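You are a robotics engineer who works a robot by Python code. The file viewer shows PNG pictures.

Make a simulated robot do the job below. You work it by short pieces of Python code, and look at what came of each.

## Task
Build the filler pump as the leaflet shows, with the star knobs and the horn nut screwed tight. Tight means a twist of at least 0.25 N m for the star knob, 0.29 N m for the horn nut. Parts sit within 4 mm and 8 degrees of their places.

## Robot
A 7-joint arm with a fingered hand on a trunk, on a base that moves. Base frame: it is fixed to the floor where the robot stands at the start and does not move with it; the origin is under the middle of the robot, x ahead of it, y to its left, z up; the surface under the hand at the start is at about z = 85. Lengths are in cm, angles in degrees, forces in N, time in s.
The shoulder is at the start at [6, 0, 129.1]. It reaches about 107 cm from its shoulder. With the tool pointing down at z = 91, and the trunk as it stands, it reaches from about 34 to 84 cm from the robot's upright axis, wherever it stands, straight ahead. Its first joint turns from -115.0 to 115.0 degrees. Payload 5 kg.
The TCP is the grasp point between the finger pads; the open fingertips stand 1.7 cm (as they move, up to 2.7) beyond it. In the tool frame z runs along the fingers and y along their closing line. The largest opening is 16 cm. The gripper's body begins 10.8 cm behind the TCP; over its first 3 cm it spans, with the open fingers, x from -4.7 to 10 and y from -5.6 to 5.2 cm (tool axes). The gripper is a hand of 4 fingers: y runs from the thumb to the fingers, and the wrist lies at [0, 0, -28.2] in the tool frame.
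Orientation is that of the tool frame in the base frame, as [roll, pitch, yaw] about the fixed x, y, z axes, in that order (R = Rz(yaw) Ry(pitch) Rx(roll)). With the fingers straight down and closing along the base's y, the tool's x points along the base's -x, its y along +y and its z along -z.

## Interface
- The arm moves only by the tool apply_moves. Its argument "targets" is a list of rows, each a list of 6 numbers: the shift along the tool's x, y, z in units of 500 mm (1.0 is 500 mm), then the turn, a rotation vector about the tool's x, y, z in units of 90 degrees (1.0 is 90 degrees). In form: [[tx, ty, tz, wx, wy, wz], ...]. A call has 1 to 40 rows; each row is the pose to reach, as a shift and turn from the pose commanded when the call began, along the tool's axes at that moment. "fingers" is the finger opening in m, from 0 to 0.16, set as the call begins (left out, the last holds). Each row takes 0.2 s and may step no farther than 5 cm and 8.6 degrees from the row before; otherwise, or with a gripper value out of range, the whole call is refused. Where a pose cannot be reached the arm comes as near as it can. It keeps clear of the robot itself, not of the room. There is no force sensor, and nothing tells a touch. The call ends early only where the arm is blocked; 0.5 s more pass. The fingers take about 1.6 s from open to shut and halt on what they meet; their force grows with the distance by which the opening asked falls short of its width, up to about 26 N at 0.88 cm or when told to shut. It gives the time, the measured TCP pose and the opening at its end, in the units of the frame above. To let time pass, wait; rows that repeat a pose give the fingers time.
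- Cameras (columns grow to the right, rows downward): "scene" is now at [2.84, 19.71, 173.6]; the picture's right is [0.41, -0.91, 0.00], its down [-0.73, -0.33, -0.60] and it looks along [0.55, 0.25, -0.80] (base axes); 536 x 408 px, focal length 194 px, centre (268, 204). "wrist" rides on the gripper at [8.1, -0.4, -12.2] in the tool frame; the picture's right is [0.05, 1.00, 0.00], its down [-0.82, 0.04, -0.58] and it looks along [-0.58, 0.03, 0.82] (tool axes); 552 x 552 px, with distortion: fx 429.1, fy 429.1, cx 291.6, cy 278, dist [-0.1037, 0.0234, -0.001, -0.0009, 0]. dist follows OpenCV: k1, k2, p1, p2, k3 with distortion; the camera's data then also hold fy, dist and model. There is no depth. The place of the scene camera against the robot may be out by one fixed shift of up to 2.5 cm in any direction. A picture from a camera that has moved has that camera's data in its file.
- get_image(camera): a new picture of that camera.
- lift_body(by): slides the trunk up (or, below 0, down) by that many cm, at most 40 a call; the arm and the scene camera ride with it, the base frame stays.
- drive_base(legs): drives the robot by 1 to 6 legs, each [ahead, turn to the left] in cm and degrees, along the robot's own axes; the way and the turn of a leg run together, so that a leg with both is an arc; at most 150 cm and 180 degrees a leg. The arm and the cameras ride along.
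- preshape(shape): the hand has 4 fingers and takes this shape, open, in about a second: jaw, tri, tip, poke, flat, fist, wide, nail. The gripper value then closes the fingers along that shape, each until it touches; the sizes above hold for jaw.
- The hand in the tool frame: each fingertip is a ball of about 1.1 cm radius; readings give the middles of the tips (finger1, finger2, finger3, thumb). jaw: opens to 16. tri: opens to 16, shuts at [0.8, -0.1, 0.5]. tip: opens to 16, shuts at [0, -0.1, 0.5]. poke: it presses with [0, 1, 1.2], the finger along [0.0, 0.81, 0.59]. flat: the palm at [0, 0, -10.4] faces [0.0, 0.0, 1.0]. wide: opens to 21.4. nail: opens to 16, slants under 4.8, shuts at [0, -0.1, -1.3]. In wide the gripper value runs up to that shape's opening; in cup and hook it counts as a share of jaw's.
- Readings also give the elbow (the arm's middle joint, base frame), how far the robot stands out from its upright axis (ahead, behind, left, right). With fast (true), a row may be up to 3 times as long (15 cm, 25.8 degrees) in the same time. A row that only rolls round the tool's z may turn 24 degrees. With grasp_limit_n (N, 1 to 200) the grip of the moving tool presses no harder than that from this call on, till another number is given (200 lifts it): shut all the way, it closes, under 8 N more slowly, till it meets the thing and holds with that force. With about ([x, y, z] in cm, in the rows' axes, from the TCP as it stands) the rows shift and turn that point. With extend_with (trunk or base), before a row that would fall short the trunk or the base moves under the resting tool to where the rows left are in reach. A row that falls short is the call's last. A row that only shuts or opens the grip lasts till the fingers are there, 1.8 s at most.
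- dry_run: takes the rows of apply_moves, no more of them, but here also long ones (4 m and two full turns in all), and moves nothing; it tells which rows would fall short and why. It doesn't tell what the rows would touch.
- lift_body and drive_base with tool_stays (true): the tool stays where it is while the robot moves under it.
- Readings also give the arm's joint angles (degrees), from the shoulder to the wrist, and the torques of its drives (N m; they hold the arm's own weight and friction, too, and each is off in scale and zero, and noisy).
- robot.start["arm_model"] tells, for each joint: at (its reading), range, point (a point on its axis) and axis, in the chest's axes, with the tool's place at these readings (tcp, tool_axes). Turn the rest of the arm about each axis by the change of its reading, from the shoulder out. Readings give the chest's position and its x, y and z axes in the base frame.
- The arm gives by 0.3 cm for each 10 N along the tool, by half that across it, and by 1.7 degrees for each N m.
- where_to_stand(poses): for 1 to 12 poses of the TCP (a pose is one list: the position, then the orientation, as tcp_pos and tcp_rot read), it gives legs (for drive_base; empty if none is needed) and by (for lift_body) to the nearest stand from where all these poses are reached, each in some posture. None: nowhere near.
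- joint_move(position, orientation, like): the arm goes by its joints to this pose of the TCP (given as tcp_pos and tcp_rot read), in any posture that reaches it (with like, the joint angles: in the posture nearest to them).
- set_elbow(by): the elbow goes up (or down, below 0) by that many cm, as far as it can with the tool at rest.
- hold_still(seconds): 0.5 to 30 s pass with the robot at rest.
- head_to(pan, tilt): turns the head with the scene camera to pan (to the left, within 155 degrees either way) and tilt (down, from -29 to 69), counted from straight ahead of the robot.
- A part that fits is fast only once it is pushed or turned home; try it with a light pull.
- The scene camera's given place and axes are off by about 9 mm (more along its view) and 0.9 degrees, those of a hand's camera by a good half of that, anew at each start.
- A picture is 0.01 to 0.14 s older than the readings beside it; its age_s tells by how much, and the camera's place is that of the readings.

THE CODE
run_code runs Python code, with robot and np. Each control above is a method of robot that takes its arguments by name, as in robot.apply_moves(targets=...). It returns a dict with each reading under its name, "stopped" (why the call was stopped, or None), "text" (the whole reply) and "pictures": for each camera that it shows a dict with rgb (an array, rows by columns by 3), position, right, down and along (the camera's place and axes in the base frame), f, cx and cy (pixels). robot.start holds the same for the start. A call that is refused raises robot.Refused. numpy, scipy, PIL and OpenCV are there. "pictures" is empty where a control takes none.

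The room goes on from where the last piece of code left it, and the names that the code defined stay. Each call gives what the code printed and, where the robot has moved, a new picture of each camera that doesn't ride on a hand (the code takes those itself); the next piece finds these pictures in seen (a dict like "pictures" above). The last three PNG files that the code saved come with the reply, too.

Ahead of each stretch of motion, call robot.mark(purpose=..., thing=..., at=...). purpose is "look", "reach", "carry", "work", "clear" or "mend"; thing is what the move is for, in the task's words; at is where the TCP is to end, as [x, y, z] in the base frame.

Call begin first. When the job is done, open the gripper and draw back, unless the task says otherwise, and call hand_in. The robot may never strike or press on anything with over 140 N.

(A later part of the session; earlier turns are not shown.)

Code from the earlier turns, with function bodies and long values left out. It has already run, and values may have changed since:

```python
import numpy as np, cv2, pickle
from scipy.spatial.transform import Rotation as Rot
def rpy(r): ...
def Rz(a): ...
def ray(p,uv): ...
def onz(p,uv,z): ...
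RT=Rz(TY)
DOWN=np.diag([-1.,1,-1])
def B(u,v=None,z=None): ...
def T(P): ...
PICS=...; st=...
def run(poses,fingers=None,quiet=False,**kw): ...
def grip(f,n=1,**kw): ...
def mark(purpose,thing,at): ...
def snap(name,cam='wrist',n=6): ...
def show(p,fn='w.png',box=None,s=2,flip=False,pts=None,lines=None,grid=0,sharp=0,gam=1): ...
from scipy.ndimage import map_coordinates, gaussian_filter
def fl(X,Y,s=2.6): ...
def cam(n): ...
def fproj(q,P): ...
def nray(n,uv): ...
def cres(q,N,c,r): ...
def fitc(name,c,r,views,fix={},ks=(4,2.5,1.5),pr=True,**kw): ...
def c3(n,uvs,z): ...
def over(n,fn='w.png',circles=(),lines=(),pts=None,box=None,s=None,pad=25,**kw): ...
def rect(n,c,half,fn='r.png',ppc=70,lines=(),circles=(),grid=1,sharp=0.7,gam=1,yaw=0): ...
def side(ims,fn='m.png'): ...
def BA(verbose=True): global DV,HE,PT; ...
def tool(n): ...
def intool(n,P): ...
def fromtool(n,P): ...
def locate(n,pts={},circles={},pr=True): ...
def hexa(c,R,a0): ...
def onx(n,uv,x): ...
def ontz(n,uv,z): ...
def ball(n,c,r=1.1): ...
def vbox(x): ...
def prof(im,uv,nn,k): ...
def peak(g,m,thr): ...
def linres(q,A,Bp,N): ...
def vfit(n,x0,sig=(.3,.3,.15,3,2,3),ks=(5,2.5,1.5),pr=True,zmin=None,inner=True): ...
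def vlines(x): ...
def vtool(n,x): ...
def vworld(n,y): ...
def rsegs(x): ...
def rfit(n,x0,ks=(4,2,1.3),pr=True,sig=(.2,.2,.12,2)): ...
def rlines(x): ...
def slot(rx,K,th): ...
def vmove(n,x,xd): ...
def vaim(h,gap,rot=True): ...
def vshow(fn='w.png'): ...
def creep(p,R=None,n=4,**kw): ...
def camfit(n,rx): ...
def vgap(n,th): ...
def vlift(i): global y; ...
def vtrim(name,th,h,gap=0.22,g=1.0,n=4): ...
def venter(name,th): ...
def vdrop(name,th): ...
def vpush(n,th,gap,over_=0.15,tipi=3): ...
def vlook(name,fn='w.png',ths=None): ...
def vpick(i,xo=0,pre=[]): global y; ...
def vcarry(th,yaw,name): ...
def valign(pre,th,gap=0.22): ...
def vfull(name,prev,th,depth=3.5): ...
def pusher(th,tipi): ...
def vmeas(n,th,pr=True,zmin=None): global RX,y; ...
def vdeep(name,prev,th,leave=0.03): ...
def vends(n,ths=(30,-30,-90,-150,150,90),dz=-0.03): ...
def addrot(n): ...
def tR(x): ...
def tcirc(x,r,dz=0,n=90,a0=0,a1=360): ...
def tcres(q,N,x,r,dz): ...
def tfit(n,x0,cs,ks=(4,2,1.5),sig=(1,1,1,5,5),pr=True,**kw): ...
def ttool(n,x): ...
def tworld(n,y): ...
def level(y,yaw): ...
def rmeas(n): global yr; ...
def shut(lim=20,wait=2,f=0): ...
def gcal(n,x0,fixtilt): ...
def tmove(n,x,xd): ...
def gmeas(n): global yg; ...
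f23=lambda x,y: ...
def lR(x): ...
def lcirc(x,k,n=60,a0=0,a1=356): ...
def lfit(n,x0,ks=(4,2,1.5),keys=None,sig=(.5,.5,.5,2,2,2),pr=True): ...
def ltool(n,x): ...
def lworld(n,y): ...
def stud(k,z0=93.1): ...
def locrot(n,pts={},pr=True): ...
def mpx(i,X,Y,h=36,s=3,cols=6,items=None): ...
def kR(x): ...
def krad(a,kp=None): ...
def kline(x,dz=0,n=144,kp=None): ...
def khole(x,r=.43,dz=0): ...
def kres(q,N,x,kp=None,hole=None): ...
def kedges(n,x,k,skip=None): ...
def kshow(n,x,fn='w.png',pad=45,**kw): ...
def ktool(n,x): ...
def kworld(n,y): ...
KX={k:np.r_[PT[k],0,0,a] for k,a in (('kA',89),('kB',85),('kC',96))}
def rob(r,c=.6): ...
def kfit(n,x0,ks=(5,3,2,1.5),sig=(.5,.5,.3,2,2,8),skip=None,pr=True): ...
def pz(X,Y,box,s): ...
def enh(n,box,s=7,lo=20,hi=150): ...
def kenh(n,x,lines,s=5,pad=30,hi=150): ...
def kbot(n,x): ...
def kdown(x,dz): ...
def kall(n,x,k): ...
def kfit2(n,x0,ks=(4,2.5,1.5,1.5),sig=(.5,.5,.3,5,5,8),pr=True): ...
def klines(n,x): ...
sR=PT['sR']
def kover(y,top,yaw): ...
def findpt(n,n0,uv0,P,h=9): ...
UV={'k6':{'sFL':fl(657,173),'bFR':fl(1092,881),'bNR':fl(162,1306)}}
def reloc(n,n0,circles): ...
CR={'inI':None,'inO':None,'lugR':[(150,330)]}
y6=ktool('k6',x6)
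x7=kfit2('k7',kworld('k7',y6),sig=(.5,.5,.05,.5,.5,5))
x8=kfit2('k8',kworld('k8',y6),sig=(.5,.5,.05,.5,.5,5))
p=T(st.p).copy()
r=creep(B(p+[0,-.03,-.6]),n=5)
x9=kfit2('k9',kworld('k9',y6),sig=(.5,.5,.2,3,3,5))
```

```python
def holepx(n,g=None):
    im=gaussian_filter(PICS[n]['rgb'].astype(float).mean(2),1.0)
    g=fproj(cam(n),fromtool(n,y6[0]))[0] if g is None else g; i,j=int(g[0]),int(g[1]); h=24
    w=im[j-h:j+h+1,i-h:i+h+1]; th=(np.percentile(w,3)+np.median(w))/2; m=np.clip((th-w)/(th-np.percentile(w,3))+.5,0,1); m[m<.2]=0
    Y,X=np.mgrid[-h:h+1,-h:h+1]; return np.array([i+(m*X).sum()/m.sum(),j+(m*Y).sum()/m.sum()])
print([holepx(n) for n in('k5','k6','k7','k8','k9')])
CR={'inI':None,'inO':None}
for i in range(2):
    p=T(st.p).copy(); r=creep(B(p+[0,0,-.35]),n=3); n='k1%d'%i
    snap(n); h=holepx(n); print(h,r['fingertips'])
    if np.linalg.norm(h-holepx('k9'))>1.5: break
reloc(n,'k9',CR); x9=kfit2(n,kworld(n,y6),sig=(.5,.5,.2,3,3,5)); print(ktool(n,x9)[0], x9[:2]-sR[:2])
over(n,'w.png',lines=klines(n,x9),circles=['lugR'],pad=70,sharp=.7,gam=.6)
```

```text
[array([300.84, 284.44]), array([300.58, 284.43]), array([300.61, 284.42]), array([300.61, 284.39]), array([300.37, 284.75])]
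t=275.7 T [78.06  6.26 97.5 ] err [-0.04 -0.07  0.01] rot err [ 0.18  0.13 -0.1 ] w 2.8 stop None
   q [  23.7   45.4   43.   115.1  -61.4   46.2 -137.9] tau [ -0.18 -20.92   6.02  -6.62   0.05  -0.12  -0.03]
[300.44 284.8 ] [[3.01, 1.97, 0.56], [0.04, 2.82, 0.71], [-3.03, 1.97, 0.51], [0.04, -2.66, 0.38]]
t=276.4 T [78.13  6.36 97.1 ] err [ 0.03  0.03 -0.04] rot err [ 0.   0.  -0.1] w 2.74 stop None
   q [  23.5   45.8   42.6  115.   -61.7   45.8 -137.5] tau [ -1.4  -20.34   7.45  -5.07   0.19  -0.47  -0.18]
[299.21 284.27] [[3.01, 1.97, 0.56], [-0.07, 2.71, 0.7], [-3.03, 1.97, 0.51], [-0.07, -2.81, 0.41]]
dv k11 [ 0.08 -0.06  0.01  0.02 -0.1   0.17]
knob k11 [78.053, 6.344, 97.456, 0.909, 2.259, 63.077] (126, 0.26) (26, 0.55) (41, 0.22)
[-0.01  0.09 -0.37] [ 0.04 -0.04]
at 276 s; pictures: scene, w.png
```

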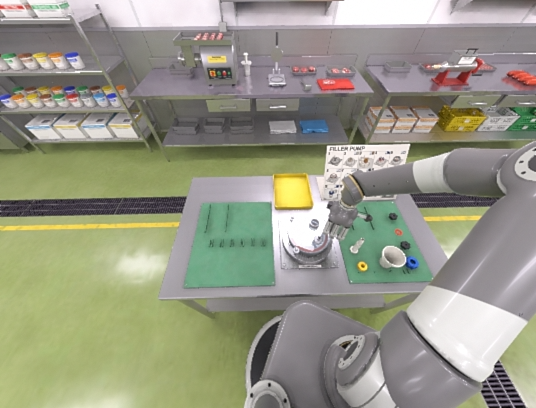

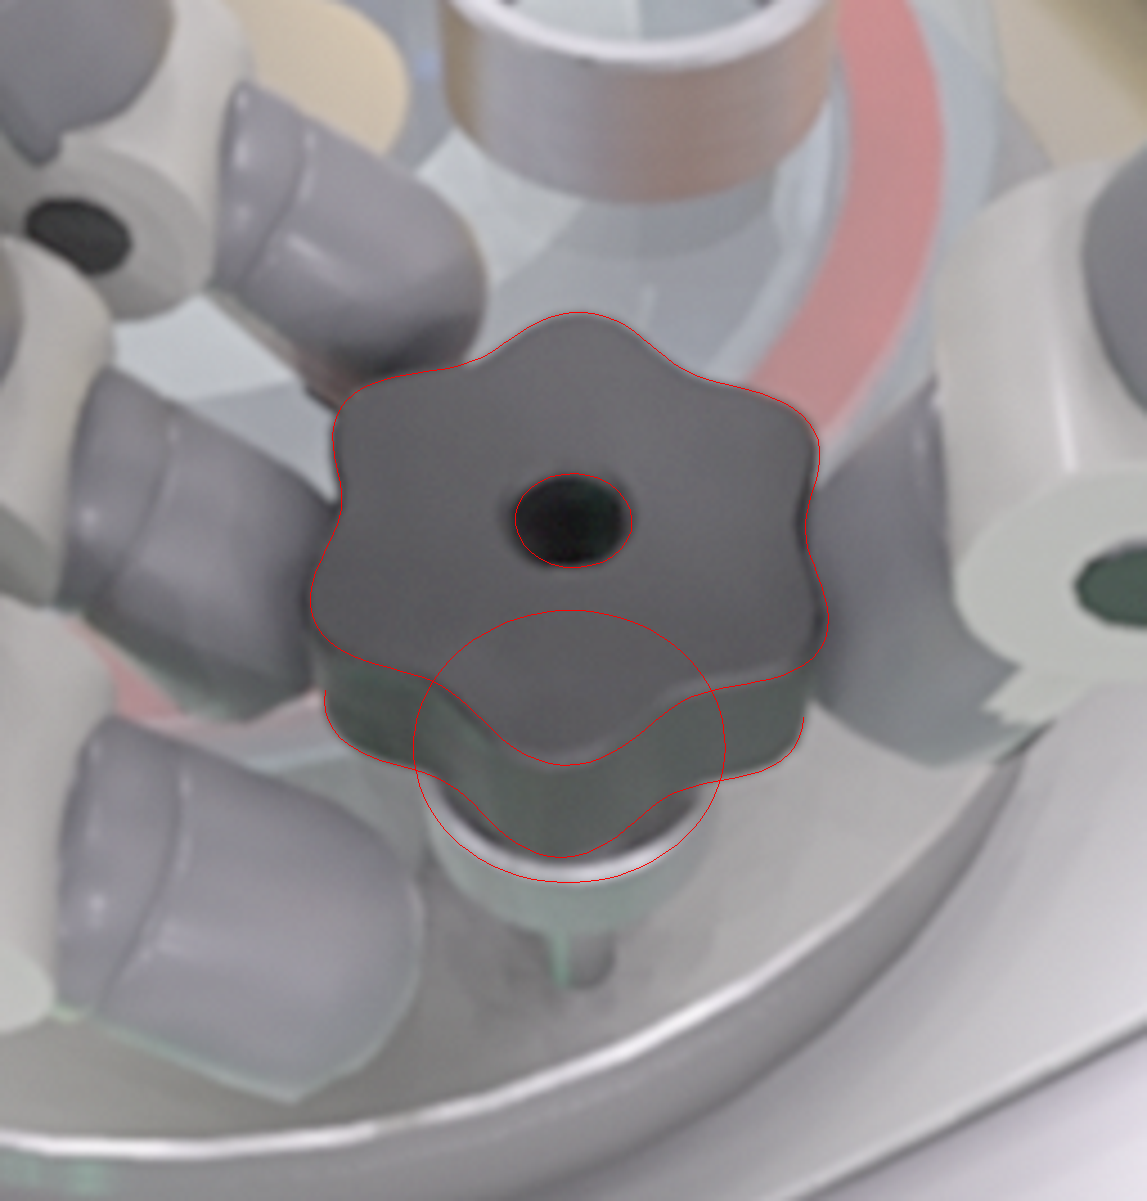

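```python
p=T(st.p).copy(); r=creep(B(p+[0,0,-.25]),n=3); n='k12'
snap(n); h=holepx(n); print(h,r['fingertips'])
reloc(n,'k11',CR); x9=kfit2(n,kworld(n,y6),sig=(.5,.5,.2,3,3,5)); print(ktool(n,x9)[0], x9[:2]-sR[:2])
def zhole(n,S,h=None):
    "height of the knob's top from its hole pixel, given that it sits on the stud S"
    h=holepx(n) if h is None else h; q=cam(n); v=ray(q,h)[0]; o=q['position']; t=((S[:2]-o[:2])@v[:2])/(v[:2]@v[:2]); X=o+t*v; return X[2],X[:2]-S[:2]
print(zhole('k11',sR),zhole('k12',sR))
```

```text
t=277.3 T [78.12  6.36 97.05] err [0.01 0.02 0.16] rot err [-0.  -0.  -0.1] w 2.81 stop None
   q [  23.4   45.8   42.5  115.   -61.8   45.7 -137.4] tau [ -0.71 -19.8    7.41  -5.02   0.27  -0.38  -0.05]
[298.62 285.16] [[3.01, 1.97, 0.56], [0.01, 2.66, 0.5], [-3.03, 1.97, 0.51], [-0.07, -2.81, 0.41]]
dv k12 [ 0.08 -0.05 -0.01  0.02 -0.1   0.17]
knob k12 [78.014, 6.368, 97.408, 1.005, -0.687, 61.656] (120, 0.3) (29, 0.24) (35, 0.28)
[-0.01  0.12 -0.39] [ 0.   -0.02]
(np.float64(97.38773617444777), array([ 0.01, -0.01])) (np.float64(97.37567715316614), array([ 0.01, -0.01]))
at 277 s; pictures: scene
```

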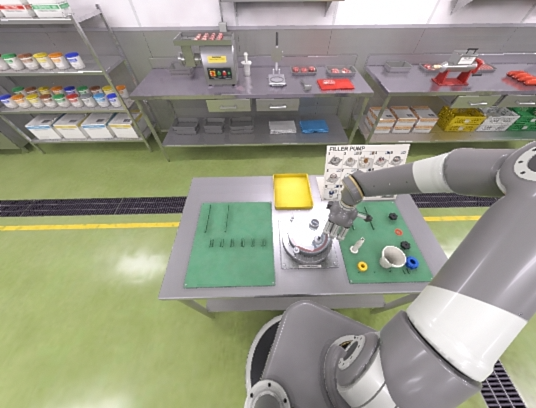

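```python
def tposes(deg,dz=0,c=(0,0),step=18.,ease=True):
    "clockwise from above by deg about the upright axis through the tool point c; dz: rise"
    n=int(np.ceil(abs(deg)/step+(1 if ease and abs(deg)>2*step else 0))); sp=np.ones(n)
    if ease and n>=3: sp[0]=sp[-1]=.5
    s=np.cumsum(sp)/sp.sum(); c0=st.p+st.R@[c[0],c[1],0]
    return [(c0+Rz(-deg*a)@(st.p-c0)+[0,0,dz*a],Rz(-deg*a)@st.R) for a in s]
def twist(deg,dz=0,c=(0,0),step=18.,fingers=None,**kw):
    P=tposes(deg,dz,c,step)
    try: return run(P,fingers,**kw)
    except robot.Refused as e:
        print('refused:',e); return run(P,fingers,fast=True,**kw)
def yawnow(): 
    R=RT.T@st.R@DOWN; return np.degrees(np.arctan2(R[1,0],R[0,0]))
mark('work','star knob',st.p+[0,0,-.1])
r=twist(295,-.1,(0,.11),step=18)
n='k13'; snap(n); print(r['fingertips'],yawnow())
x9=kfit2(n,kworld(n,ktool('k12',x9)),sig=(.5,.5,.2,3,3,15),ks=(7,4,2.5,1.5)); print(ktool(n,x9), x9[:2]-sR[:2], holepx(n), zhole(n,sR))
over(n,'w.png',lines=klines(n,x9),circles=['lugR','inO','spI'],box=(0,0,552,552),s=2.6,sharp=.7,gam=.8)
```

```text
t=281.3 T [78.1   6.35 96.84] err [ 0.01 -0.1   0.05] rot err [ 0.04 -0.22 -0.2 ] w 2.96 stop None
   q [-28.4  38.4 -19.4 115.2  15.4  34.9 100.5] tau [  0.01 -20.1   -3.35  -6.67   0.23   0.17  -0.09]
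[[3.01, 1.97, 0.56], [0.03, 2.85, 0.58], [-3.03, 1.97, 0.51], [-0.05, -2.66, 0.37]] 126.99999999999996
knob k13 [78.079, 6.341, 97.267, 0.63, 1.241, 128.347] (113, 0.32) (27, 0.24) (43, 0.25)
(array([-0.02,  0.15, -0.47]), array([[-1.  ,  0.03,  0.03],
       [ 0.03,  1.  , -0.01],
       [-0.03, -0.01, -1.  ]])) [ 0.07 -0.04] [299.16 287.25] (np.float64(97.17387923132266), array([0.03, 0.03]))
at 281 s; pictures: scene, w.png
```

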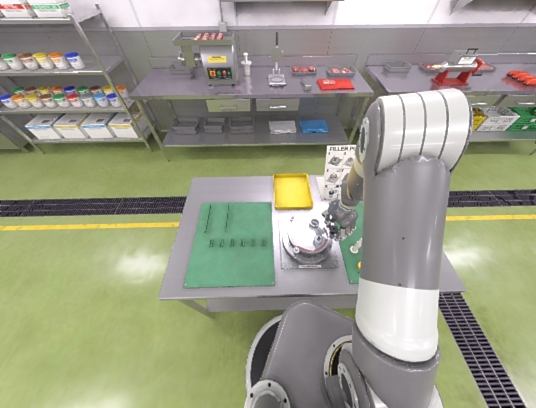

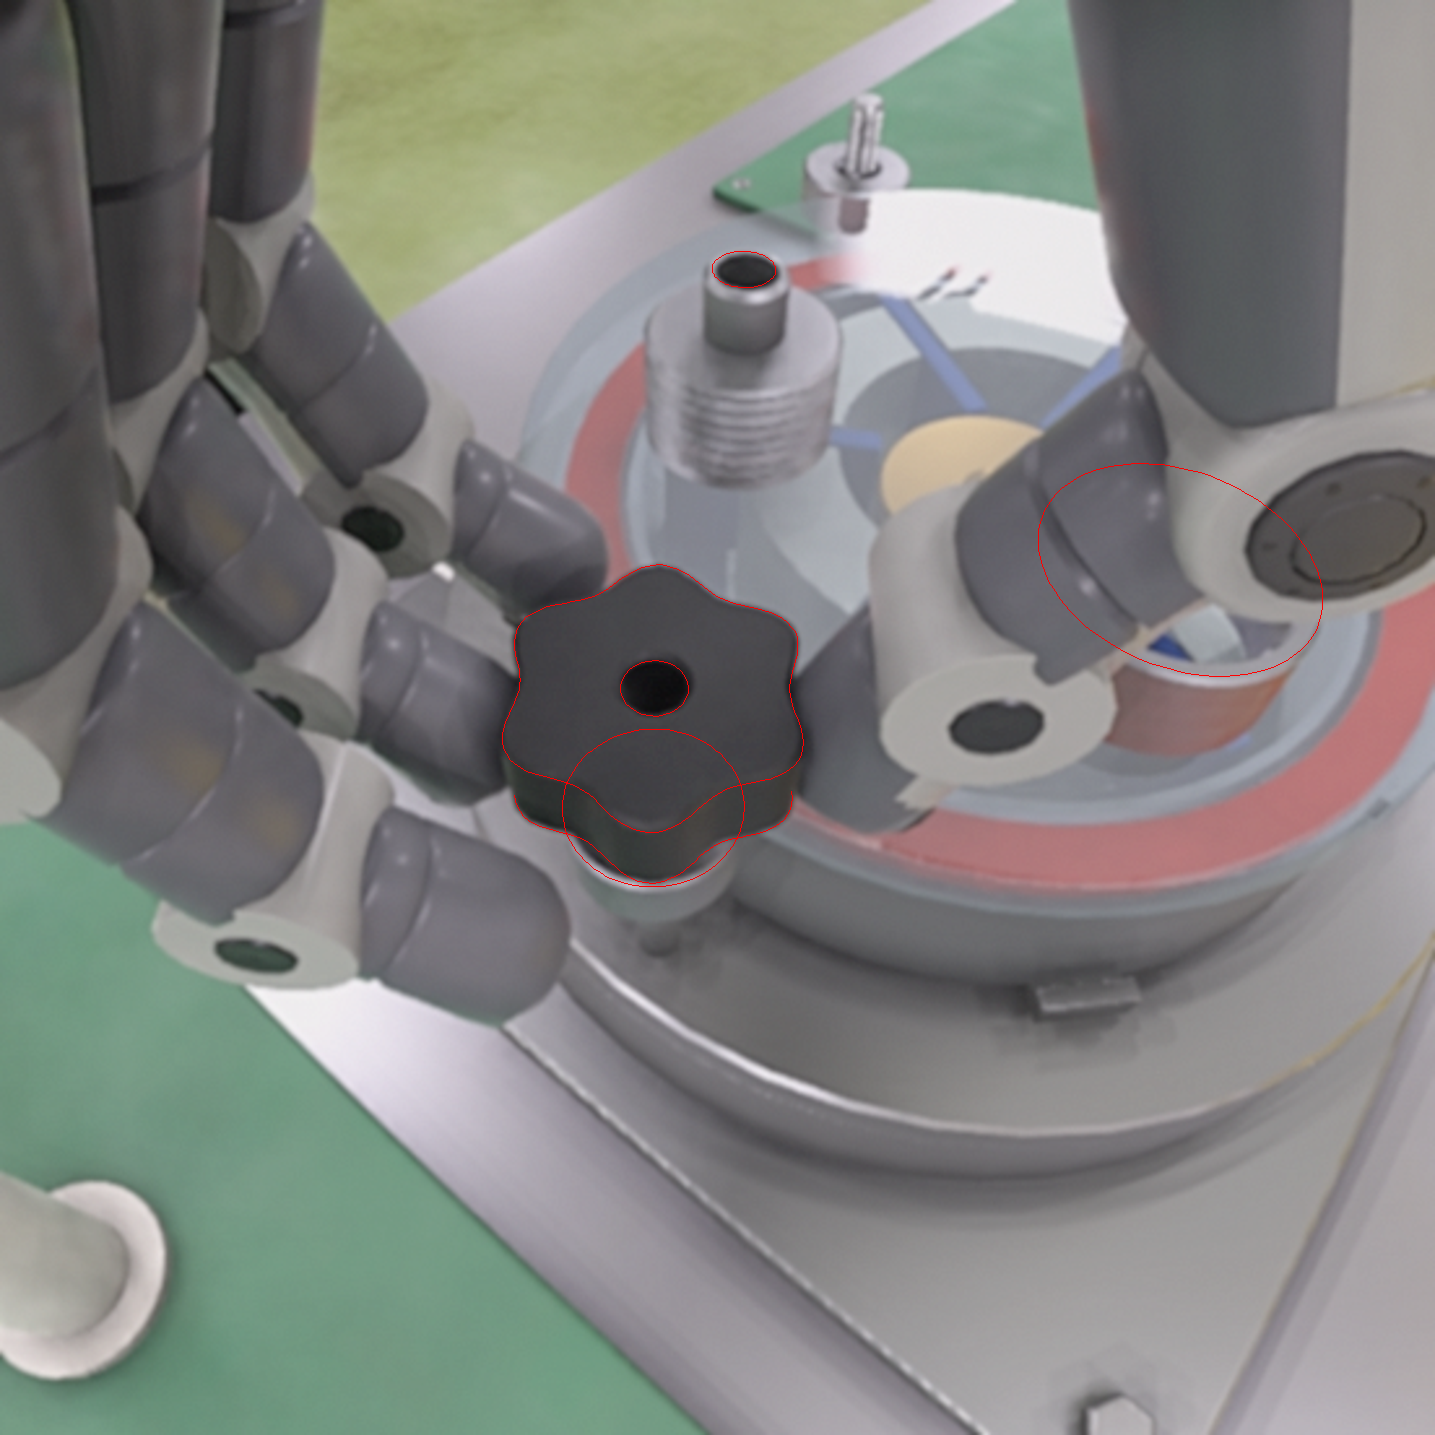

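```python
print(r['joints allow a turn about the tool\'s z of'])
locate('k13',{'sNL':fl(868,102),'mLnr':fl(741,184)},{'spI':None,'lugNL':[(20,200)]})
print(zhole('k13',sR)); xk=kfit2('k13',x9,sig=(.5,.5,.2,.5,.5,15))
print([r_['joint torques'][6] for r_ in [st.last]], robot.get_image(camera='wrist').keys())
over('k13','w.png',lines=klines(n,xk)+stud('sNL',94.2),circles=['lugR','inO','spI','lugNL'],box=(0,100,400,552),s=3,sharp=.7,gam=.8)
```

```text
[130.0, -330.0]
dv k13 [-0.03 -0.07  0.07  0.09  0.04  0.05]
(np.float64(97.20396852264986), array([-0.02, -0.02]))
knob k13 [78.048, 6.271, 97.341, 0.703, 1.295, 128.406] (113, 0.31) (27, 0.25) (43, 0.25)
[-0.09] dict_keys(['stopped', 'text', 'taken', 'pictures'])
at 281 s; pictures: w.png
```

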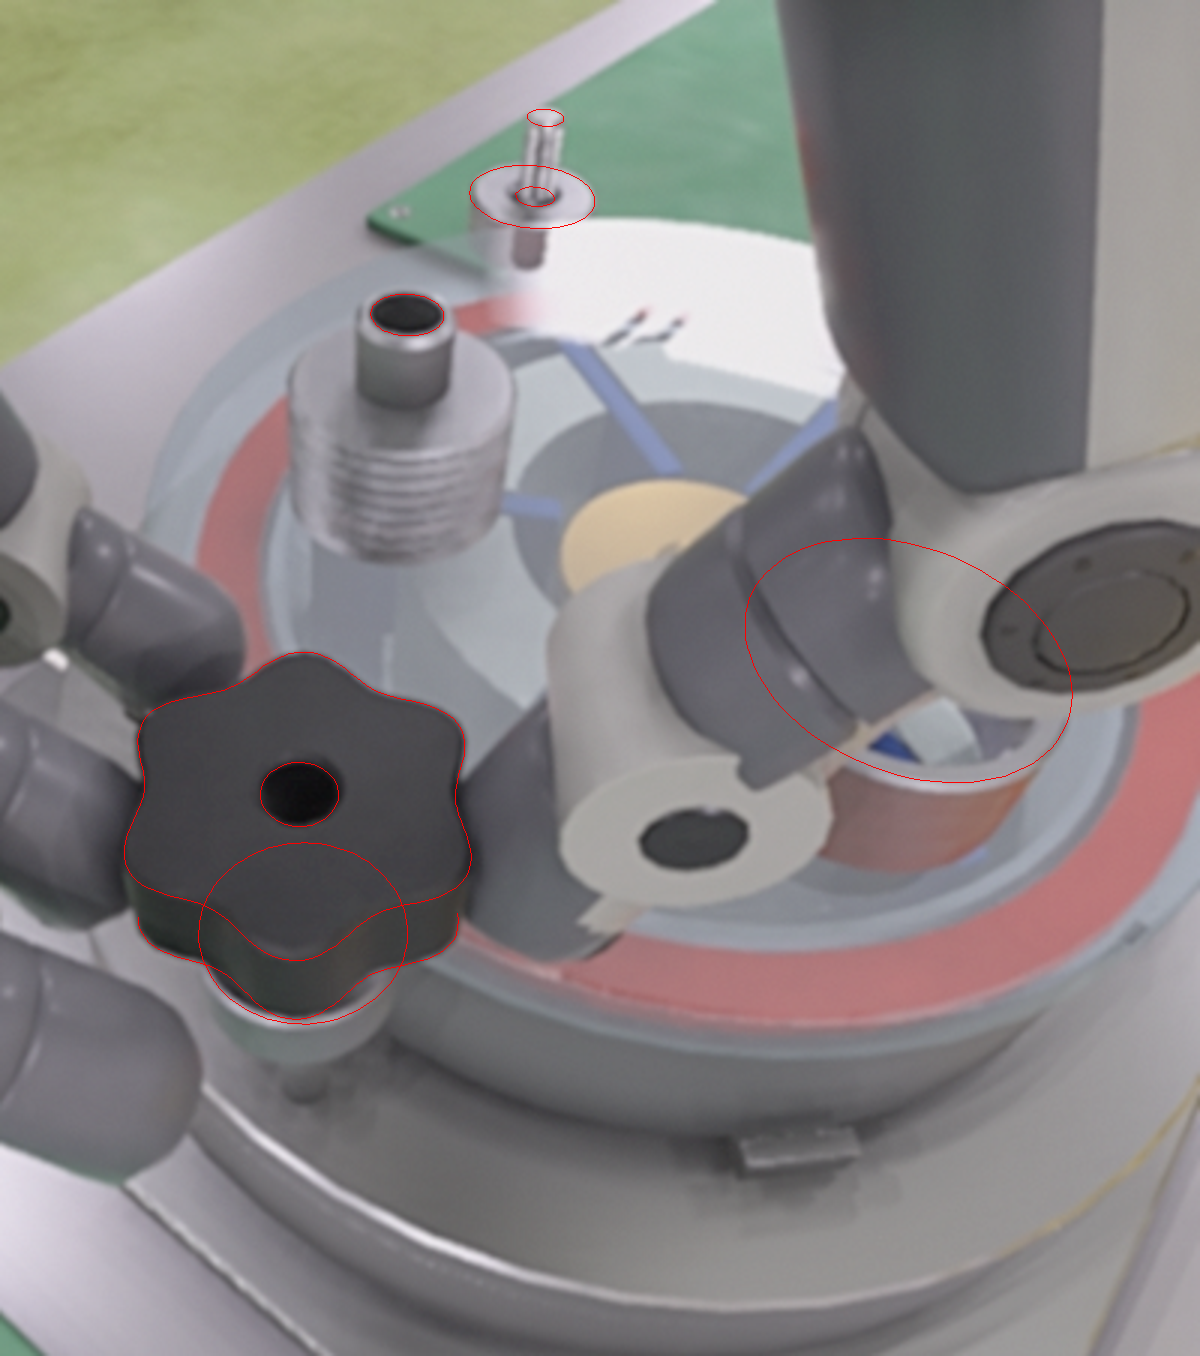

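```python
r=twist(65,-.03,(0,.11),step=18)
n='k14'; snap(n); print(r['fingertips'],yawnow(),r['joints allow a turn about the tool\'s z of'])
reloc(n,'k12',CR)
x9=kfit2(n,kworld(n,ktool('k13',x9)),sig=(.5,.5,.2,3,3,15),ks=(7,4,2.5,1.5)); print(ktool(n,x9)[0], x9[:2]-sR[:2], holepx(n), zhole(n,sR))
side([over(m,None,circles=['lugR'],box=(220,180,380,350),s=4,sharp=.7,gam=.6) for m in('k12',n)])
```

```text
t=282.7 T [78.04  6.31 96.8 ] err [-0.06 -0.02  0.04] rot err [-0.23 -0.22 -0.1 ] w 2.94 stop None
   q [-41.7  43.  -35.7 115.2  32.2  41.2 149.2] tau [ -0.11 -20.79  -4.45  -6.75   0.17   0.19  -0.11]
[[3.01, 1.97, 0.56], [-0.04, 2.7, 0.65], [-3.03, 1.97, 0.51], [0.05, -2.79, 0.44]] 61.99999999999996 [60.0, -360.0]
dv k14 [ 0.08 -0.08  0.12  0.   -0.1   0.56]
knob k14 [78.023, 6.345, 97.3, 1.131, -0.013, 64.539] (122, 0.3) (28, 0.35) (42, 0.34)
[ 0.04  0.12 -0.55] [ 0.01 -0.04] [299.36 286.76] (np.float64(97.24513651029542), array([ 0.01, -0.01]))
at 283 s; pictures: scene, m.png
```

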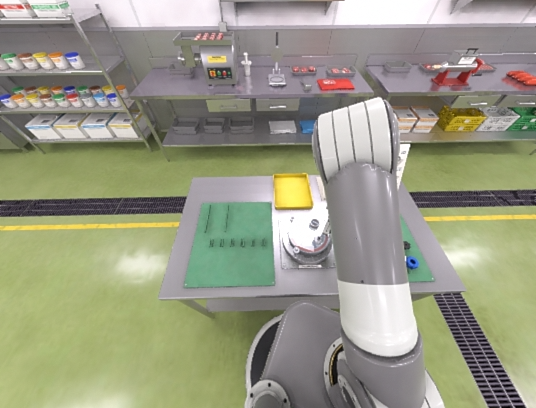

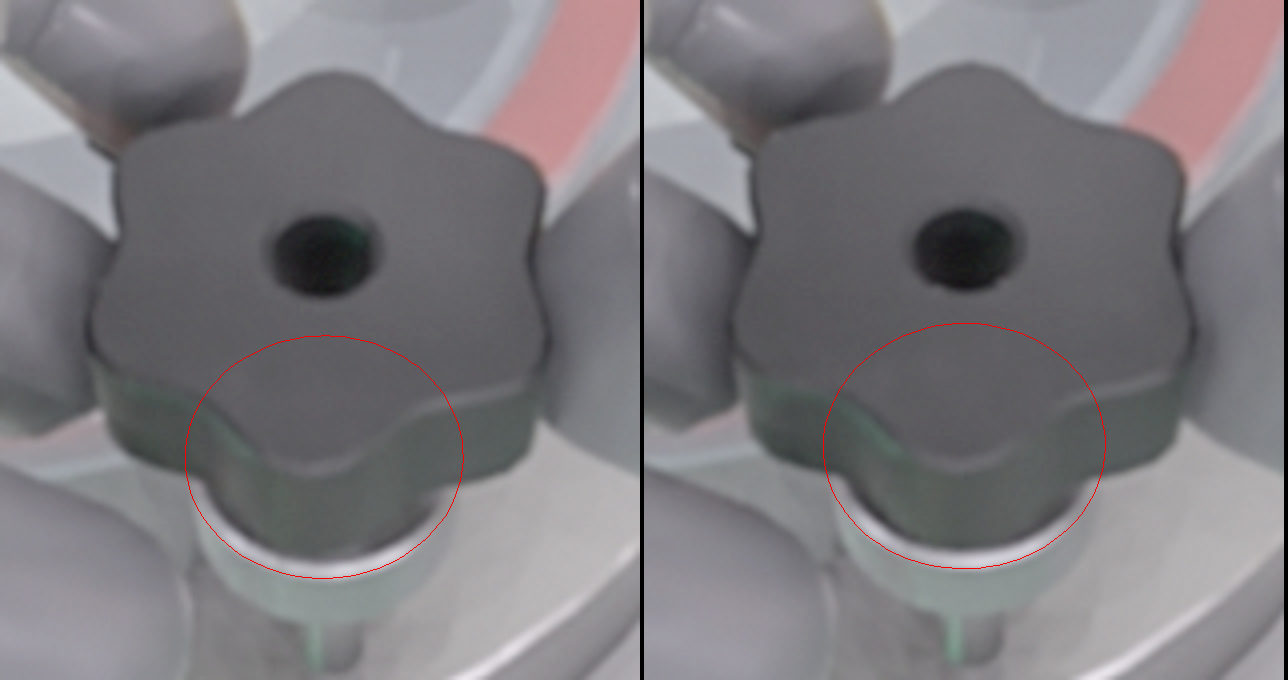

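```python
def stroke(back=360,fwd=360,rise=0.,c=(0,.11),lim=9,pitch=.125,op=5.0,cl=2.3):
    grip(op,n=1,quiet=True)
    twist(-back,rise,c,step=23.5,quiet=True)
    r=grip(cl,n=1,grasp_limit_n=lim); print('   tips',r['fingertips'])
    r=twist(fwd,-pitch*fwd/360,c,step=21); print('   tips',r['fingertips'])
    return r
def kcheck(n,n0,S,y,circ_=CR):
    snap(n); reloc(n,n0,circ_)
    best=None
    for da in (0,20,40):
        x0=kworld(n,y); x0[5]+=da; x=kfit2(n,x0,sig=(.3,.3,.2,2,2,20),ks=(7,4,2.5,1.5),pr=False)
        E,H,Bt=kall(n,x,1.5); sc=(np.abs(kres(cam(n),nray(n,E),x))<.7).sum()
        if best is None or sc>best[0]: best=(sc,x)
    x=best[1]; lag=(x[5]-yawnow()+30)%60-30
    print('knob',np.round(x,2),'score',best[0],'in tool',ktool(n,x)[0],'lag',round(lag,1),'zhole',zhole(n,S)); return x
yk=ktool('k14',x9)
mark('work','star knob',st.p+[0,0,.1])
r=stroke(rise=.22)
xk=kcheck('k15','k14',sR,y6)
side([over(m,None,circles=['lugR'],box=(190,160,410,380),s=3,sharp=.7,gam=.6) for m in('k14','k15')])
```

```text
t=289.4 T [78.17  6.38 96.92] err [ 0.07  0.05 -0.06] rot err [ 0.05  0.09 -0.3 ] w 3.22 stop None
   q [  23.2   45.8   42.3  115.1  -61.7   45.5 -137.2] tau [ -1.11 -22.05   8.    -5.23   0.33   0.34  -0.12]
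   tips [[2.94, 2.23, 0.46], [0.02, 2.77, 0.61], [-3.04, 2.26, 0.47], [0.01, -2.83, 0.37]]
t=293.7 T [78.25  6.34 96.93] err [0.15 0.01 0.07] rot err [-0.22  0.01  0.  ] w 3.13 stop None
   q [-41.4  42.9 -35.3 115.1  31.8  41.  149.5] tau [  0.58 -21.77  -5.41  -5.43  -0.16   0.63  -0.03]
   tips [[2.99, 2.13, 0.5], [0.02, 2.77, 0.61], [-3.03, 2.2, 0.5], [0.02, -2.64, 0.36]]
dv k15 [ 0.03  0.09 -0.05  0.01 -0.11  0.14]
knob [78.04  6.34 97.18  1.23  0.69 66.44] score 111 in tool [ 0.05  0.14 -0.42] lag 4.4 zhole (np.float64(97.13149990228675), array([ 0.02, -0.01]))
at 294 s; pictures: scene, m.png
```

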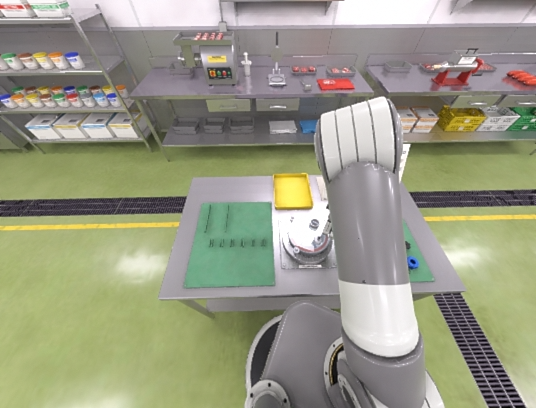

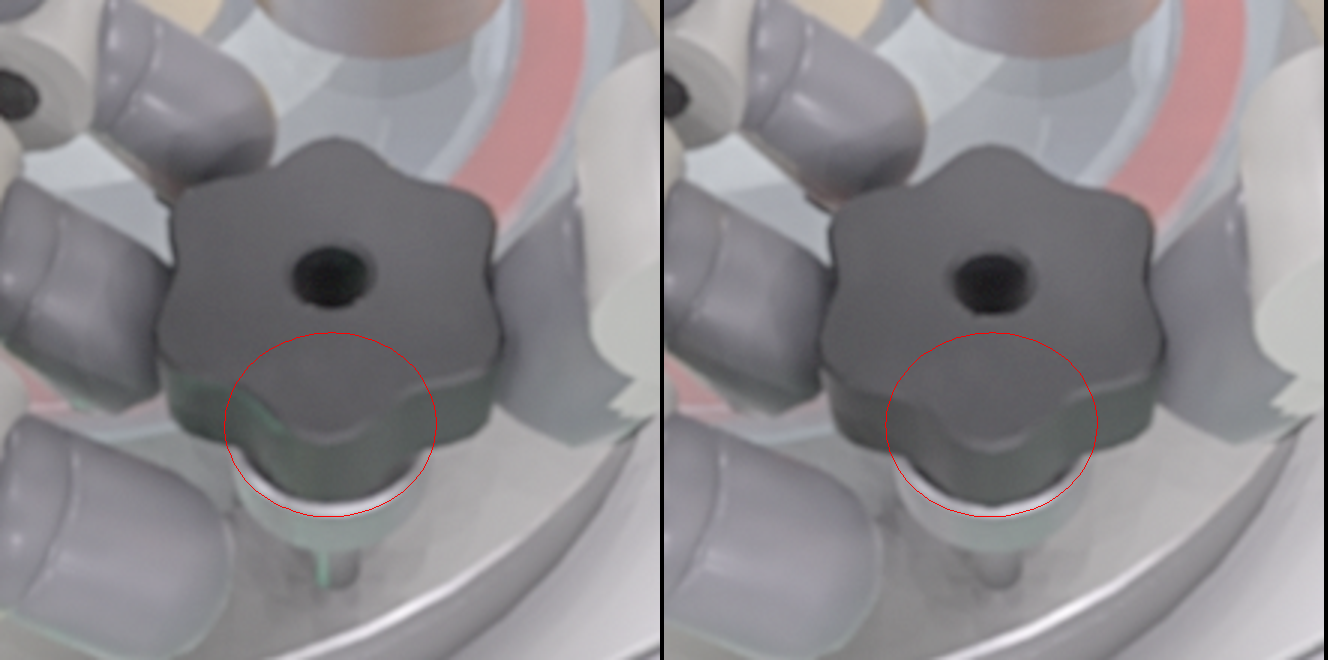

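```python
def regrip(back=360,rise=0.,c=(0,.11),lim=9,op=5.0,cl=2.3):
    grip(op,n=1,quiet=True)
    twist(-back,rise,c,step=23.5,quiet=True)
    r=grip(cl,n=1,grasp_limit_n=lim,quiet=True); print('   grip',r['fingertips'],r['joint torques'][6]); return r
def runon(deg,c=(0,.11),pitch=.125,step=21):
    r=twist(deg,-pitch*deg/360,c,step=step,quiet=True); f=np.array(r['fingertips'])
    e=Rot.from_matrix(rpy(r['tcp_rot'])@st.R.T).as_rotvec(degrees=True)[2]
    print('t=%.1f'%r['time'],'yaw %.0f'%yawnow(),'q7',r['joint angles'][6],'f2',f[1],'th',f[3],'tau',r['joint torques'][6],'rot err %.2f'%e,'z err %.2f'%(r['tcp_pos'][2]-st.p[2]))
    return abs(f[1,0]-f[3,0])>.25 or f[1,1]-f[3,1]>5.8
regrip(rise=.05)
for i in range(3):
    if runon(120): print('resistance'); break
n='k16'; snap(n); show(n,'w.png',box=(190,160,410,380),s=4,flip=True,sharp=.7,gam=.6)
if i==2: xk=kcheck('k16','k15',sR,y6)
```

```text
grip [[2.94, 2.33, 0.48], [-0.01, 2.8, 0.61], [-2.99, 2.28, 0.46], [-0.02, -2.71, 0.42]] -0.02
t=302.1 yaw -58 q7 -31.9 f2 [-0.01  2.89  0.67] th [-0.02 -2.71  0.42] tau 0.16 rot err -0.30 z err 0.00
t=303.8 yaw -178 q7 61.0 f2 [-0.01  2.89  0.67] th [-0.02 -2.71  0.42] tau 0.02 rot err -0.20 z err 0.07
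t=305.5 yaw 62 q7 149.3 f2 [-0.01  2.89  0.67] th [-0.02 -2.71  0.42] tau 0.05 rot err -0.30 z err 0.12
dv k16 [ 0.06 -0.1   0.05  0.01 -0.15  0.82]
knob [78.05  6.36 97.03  1.18  0.69 67.31] score 102 in tool [ 0.05  0.13 -0.24] lag 5.3 zhole (np.float64(97.00083522227087), array([ 0.01, -0.01]))
at 305 s; pictures: scene, w.png
```

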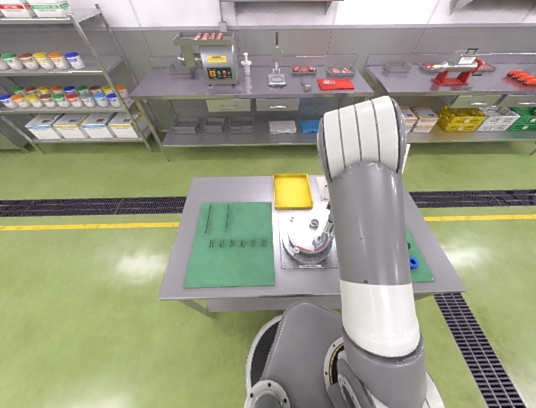

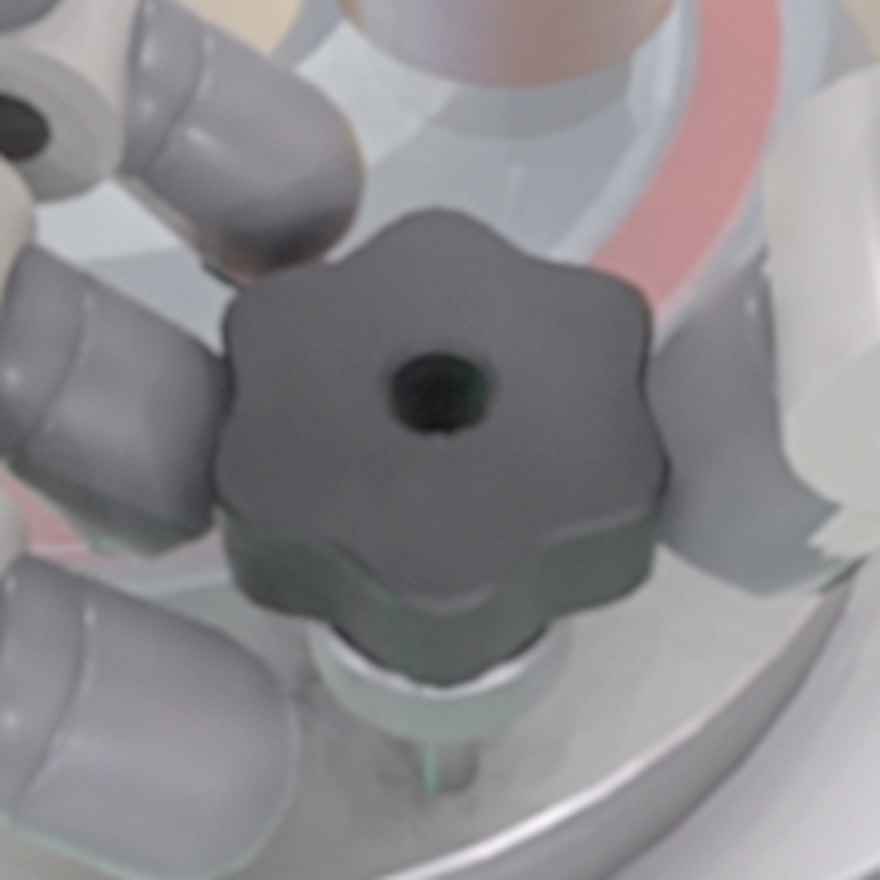

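```python
regrip(back=364,rise=-.03,lim=14)
for i in range(7):
    if runon(48,step=20): print('resistance'); break
n='k17'; snap(n); show(n,'w.png',box=(190,160,410,380),s=4,flip=True,sharp=.7,gam=.6)
```

```text
grip [[3.03, 1.94, 0.5], [-0.04, 2.81, 0.68], [-3.02, 2.1, 0.5], [-0.03, -2.69, 0.37]] -0.1
t=313.2 yaw 18 q7 -96.9 f2 [-0.04  2.81  0.68] th [-0.01 -2.6   0.42] tau 0.01 rot err 0.00 z err -0.20
t=314.4 yaw -30 q7 -54.1 f2 [0.01 2.77 0.67] th [-0.01 -2.6   0.42] tau 0.02 rot err -0.20 z err -0.06
t=315.5 yaw -78 q7 -14.8 f2 [0.01 2.77 0.67] th [-0.01 -2.6   0.42] tau 0.05 rot err 0.20 z err -0.06
t=316.7 yaw -126 q7 22.3 f2 [-0.05  2.87  0.7 ] th [-0.01 -2.6   0.42] tau -0.04 rot err 0.10 z err -0.09
t=318.5 yaw -174 q7 58.3 f2 [0.04 2.85 0.68] th [-0.01 -2.6   0.42] tau 0.0 rot err 0.10 z err -0.06
t=319.6 yaw 138 q7 94.8 f2 [-0.07  2.98  0.76] th [-0.01 -2.6   0.42] tau -0.02 rot err -0.40 z err 0.03
t=320.7 yaw 90 q7 128.7 f2 [-0.04  2.74  0.59] th [-0.02 -2.62  0.48] tau 0.11 rot err -0.10 z err -0.11
at 321 s; pictures: scene, w.png
```

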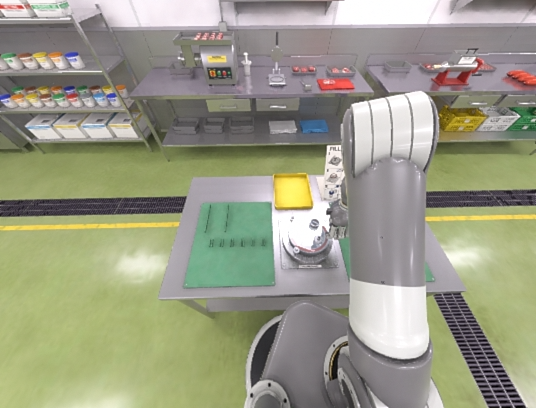

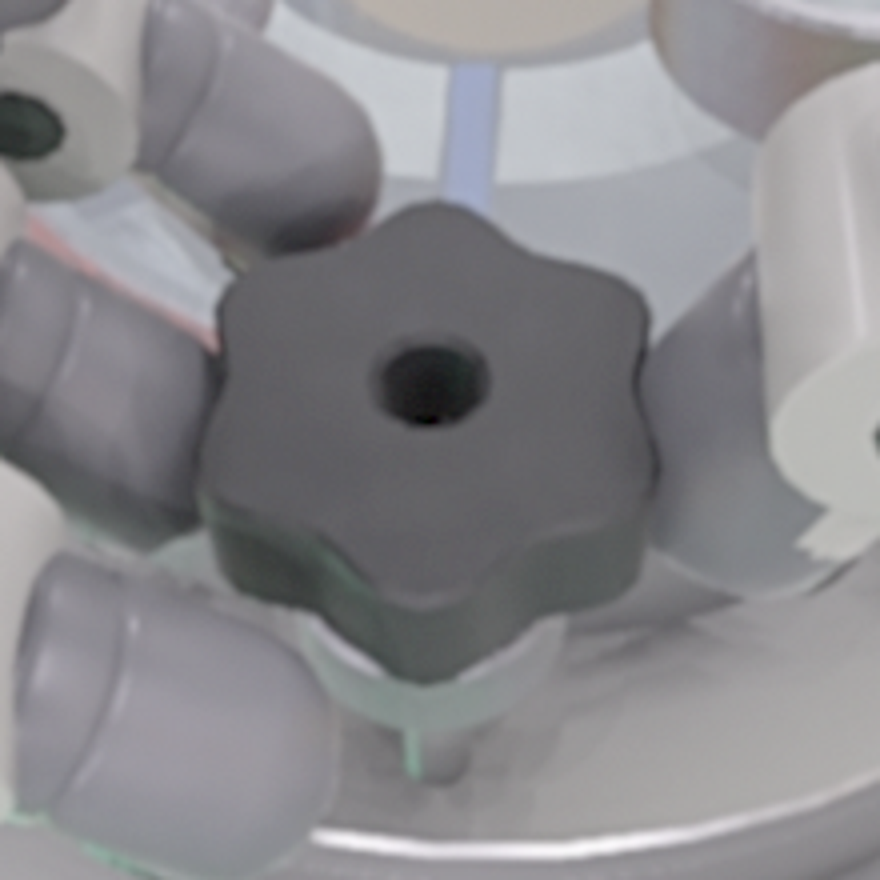

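```python
runon(28,step=15)
xk=kcheck('k18','k16',sR,y6)
print(onz(cam('k2'),[fl(666,208)],85.45), onz(cam('k1'),[fl(666,428)],85.45))
side([over(m,None,lines=[kline(KX['kA']),kline(KX['kA'],-1.39),khole(KX['kA'],.85,-2.7)],s=7,pad=14,sharp=.7,gam=.5) for m in('k1','c1')])
```

```text
t=321.4 yaw 62 q7 150.1 f2 [-0.04  2.74  0.59] th [ 0.04 -2.71  0.51] tau 0.13 rot err -0.30 z err -0.01
dv k18 [ 0.04  0.04  0.01  0.03 -0.29  0.97]
knob [77.97  6.3  96.96  1.    2.05 65.52] score 109 in tool [ 0.05  0.13 -0.38] lag 3.5 zhole (np.float64(96.79192743787408), array([-0.04,  0.02]))
[ 89.4  -29.53  85.45] [ 89.28 -29.58  85.45]
at 321 s; pictures: scene, m.png
```

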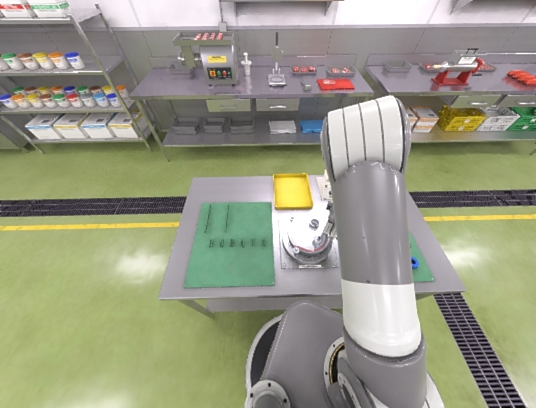

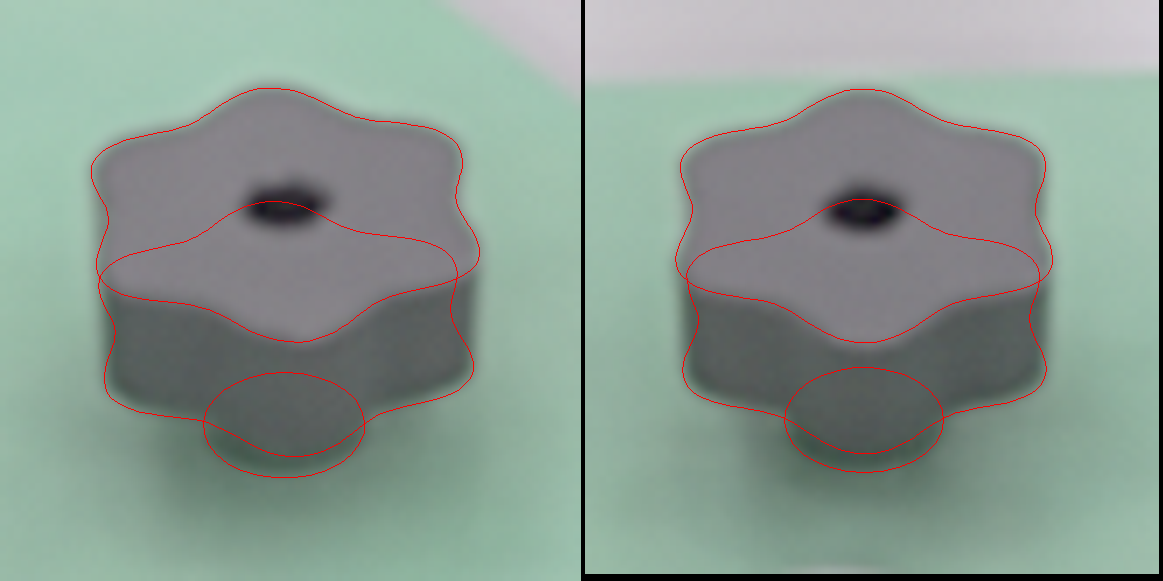

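```python
for i in range(2):
    if runon(18,step=9): print('resistance'); break
print(st.last['joints allow a turn about the tool\'s z of'], st.last['joint angles'])
```

```text
t=322.3 yaw 44 q7 160.8 f2 [-0.04  2.74  0.59] th [ 0.04 -2.71  0.51] tau 0.06 rot err -0.30 z err 0.09
t=323.0 yaw 26 q7 167.1 f2 [-0.04  2.74  0.59] th [ 0.04 -2.71  0.51] tau -0.06 rot err 0.00 z err 0.10
[30.0, -360.0] [-55.9, 54.1, -54.6, 115.1, 48.6, 55.3, 167.1]
at 323 s; pictures: scene
```

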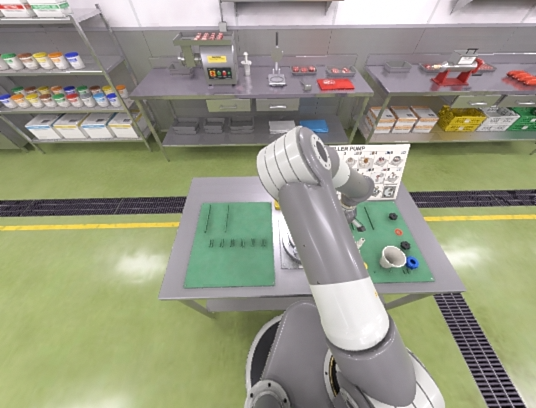

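```python
regrip(back=362,rise=0,lim=14)
for i in range(7):
    if runon(48,step=20) or st.last['joint torques'][6]>.2: print('resistance'); break
n='k19'; snap(n); show(n,'w.png',box=(190,160,410,380),s=4,flip=True,sharp=.7,gam=.6)
```

```text
grip [[3.02, 2.19, 0.53], [0.03, 2.77, 0.62], [-3.05, 2.15, 0.41], [-0.01, -2.56, 0.24]] -0.05
t=330.3 yaw -20 q7 -74.2 f2 [0.03 2.77 0.62] th [ 0.01 -2.57  0.4 ] tau 0.11 rot err 0.20 z err -0.17
t=331.4 yaw -68 q7 -37.6 f2 [-0.02  2.91  0.7 ] th [ 0.01 -2.57  0.4 ] tau 0.09 rot err 0.30 z err -0.06
t=332.5 yaw -116 q7 -1.2 f2 [-0.02  2.91  0.7 ] th [ 0.01 -2.57  0.4 ] tau 0.1 rot err 0.30 z err -0.08
t=334.0 yaw -164 q7 33.5 f2 [-0.03  3.09  0.74] th [ 0.01 -2.57  0.4 ] tau 0.46 rot err 0.60 z err -0.02
resistance
at 334 s; pictures: scene, w.png
```

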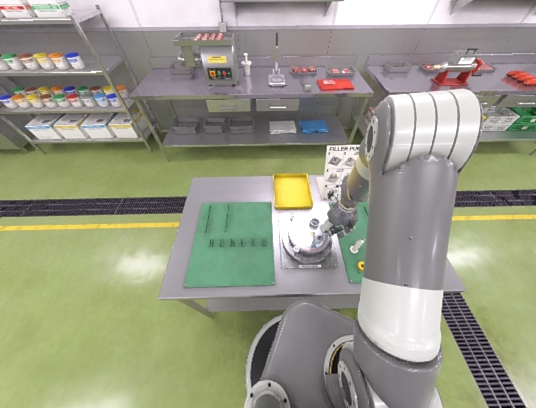

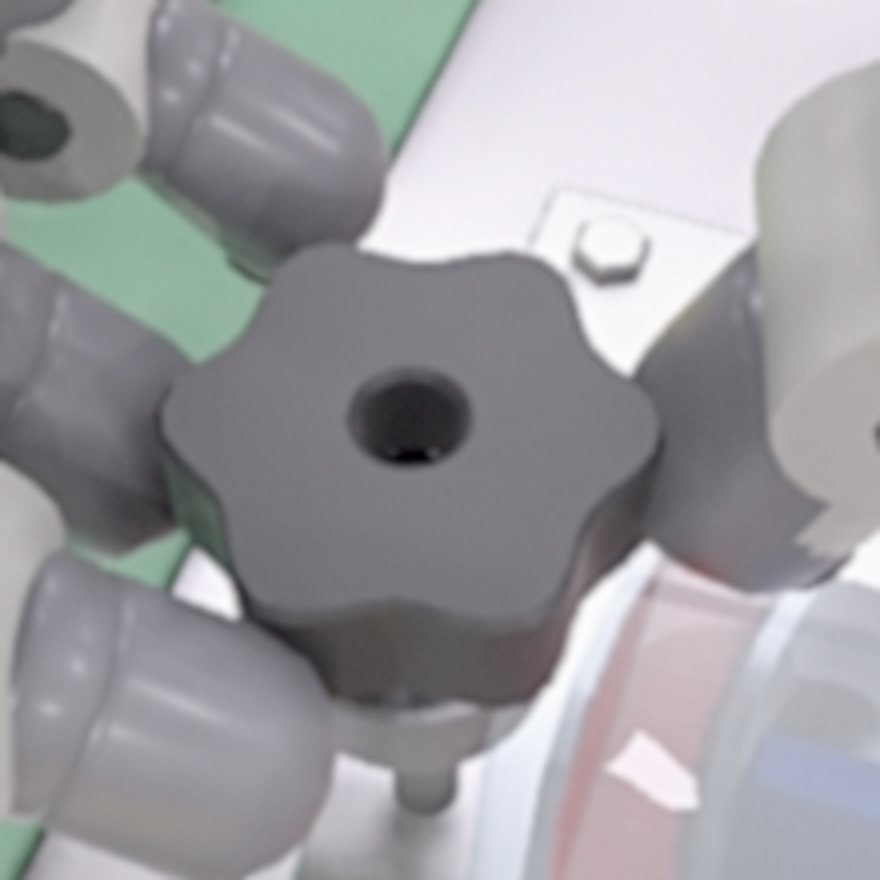

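```python
def taus(n=3):
    v=[]
    for i in range(n):
        r=robot.hold_still(seconds=.5); st.last=r
        v.append((r['joint torques'][6],Rot.from_matrix(rpy(r['tcp_rot'])@st.R.T).as_rotvec(degrees=True)[2]))
    v=np.array(v); print('tau7',v[:,0],'mean %.2f'%v[:,0].mean(),'rot err',v[:,1]); return v[:,0].mean()
taus(3)
def kang(n,S,z):
    best=None
    for a in (0,20,40):
        x=kfit2(n,np.r_[S[:2],z,0,0,a],sig=(.2,.2,.1,1,1,20),ks=(7,4,2.5,1.5),pr=False)
        E,H,Bt=kall(n,x,1.5); sc=(np.abs(kres(cam(n),nray(n,E),x))<.7).sum()
        if best is None or sc>best[0]: best=(sc,x)
    x=best[1]; R=RT.T@PICS[n]['cmd'][1]@DOWN; yw=np.degrees(np.arctan2(R[1,0],R[0,0]))
    print('knob',n,np.round(x,2),'score',best[0],'in tool',ktool(n,x)[0],'lag %.1f'%((x[5]-yw+15)%60-15)); return x
xk=kang('k19',sR,96.8); print(st.last['fingertips'])
```

```text
tau7 [0.47 0.29 0.39] mean 0.38 rot err [0.7 0.7 0.7]
knob k19 [ 78.03   6.32  96.84  -1.17  -1.86 -12.37] score 100 in tool [ 0.43  0.33 -0.39] lag 31.6
[[3.0, 1.89, 0.45], [-0.03, 3.09, 0.74], [-2.98, 1.81, 0.47], [0.01, -2.57, 0.4]]
at 337 s; pictures: scene
```

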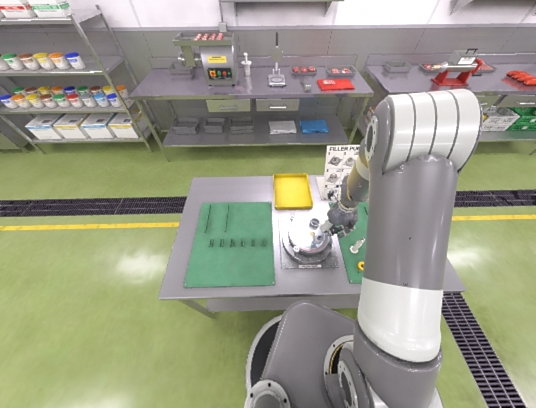

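```python
grip(5.0,n=1,quiet=True)
twist(-34,-.08,(0,.11),step=20,quiet=True)
r=grip(2.3,n=1,grasp_limit_n=200); print(r['fingertips'])
snap('k20'); xk=kang('k20',sR,96.8)
for i in range(4):
    runon(6,step=3,pitch=0)
    if st.last['joint torques'][6]>.5: break
snap('k21'); xk=kang('k21',sR,96.8)
side([over(m,None,circles=['lugR'],box=(190,160,410,380),s=3,sharp=.7,gam=.6) for m in('k20','k21')])
```

```text
t=341.1 T [77.72  6.57 96.33] err [-0.2   0.11 -0.14] rot err [-0.22  0.05 -0.2 ] w 2.81 stop None
   q [-19.3  37.5  -8.4 115.7   2.4  32.    9.9] tau [  1.07 -25.3   -2.78  -9.95  -0.02  -1.29  -0.06]
[[3.0, 1.3, 0.19], [-0.02, 3.02, 0.58], [-2.92, 1.36, 0.39], [-0.13, -2.43, 0.2]]
knob k20 [ 77.97   6.33  96.83  -0.94   1.09 -12.58] score 91 in tool [-0.    0.44 -0.6 ] lag -2.6
t=341.8 yaw -136 q7 13.7 f2 [-0.1   2.94  0.7 ] th [ 0.03 -2.48  0.17] tau 0.17 rot err 0.80 z err -0.05
t=342.6 yaw -142 q7 17.6 f2 [-0.1   2.94  0.7 ] th [ 0.03 -2.62  0.25] tau 0.36 rot err 0.50 z err -0.22
t=343.3 yaw -148 q7 21.6 f2 [-0.1   2.94  0.7 ] th [-0.02 -2.67  0.43] tau 0.4 rot err 1.10 z err -0.21
t=343.9 yaw -154 q7 25.7 f2 [0.03 3.03 0.77] th [-0.03 -2.7   0.42] tau 0.66 rot err 1.40 z err -0.19
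knob k21 [ 78.     6.36  96.83   1.22  -1.52 -13.91] score 102 in tool [-0.    0.3  -0.53] lag 20.1
at 344 s; pictures: scene, m.png
```

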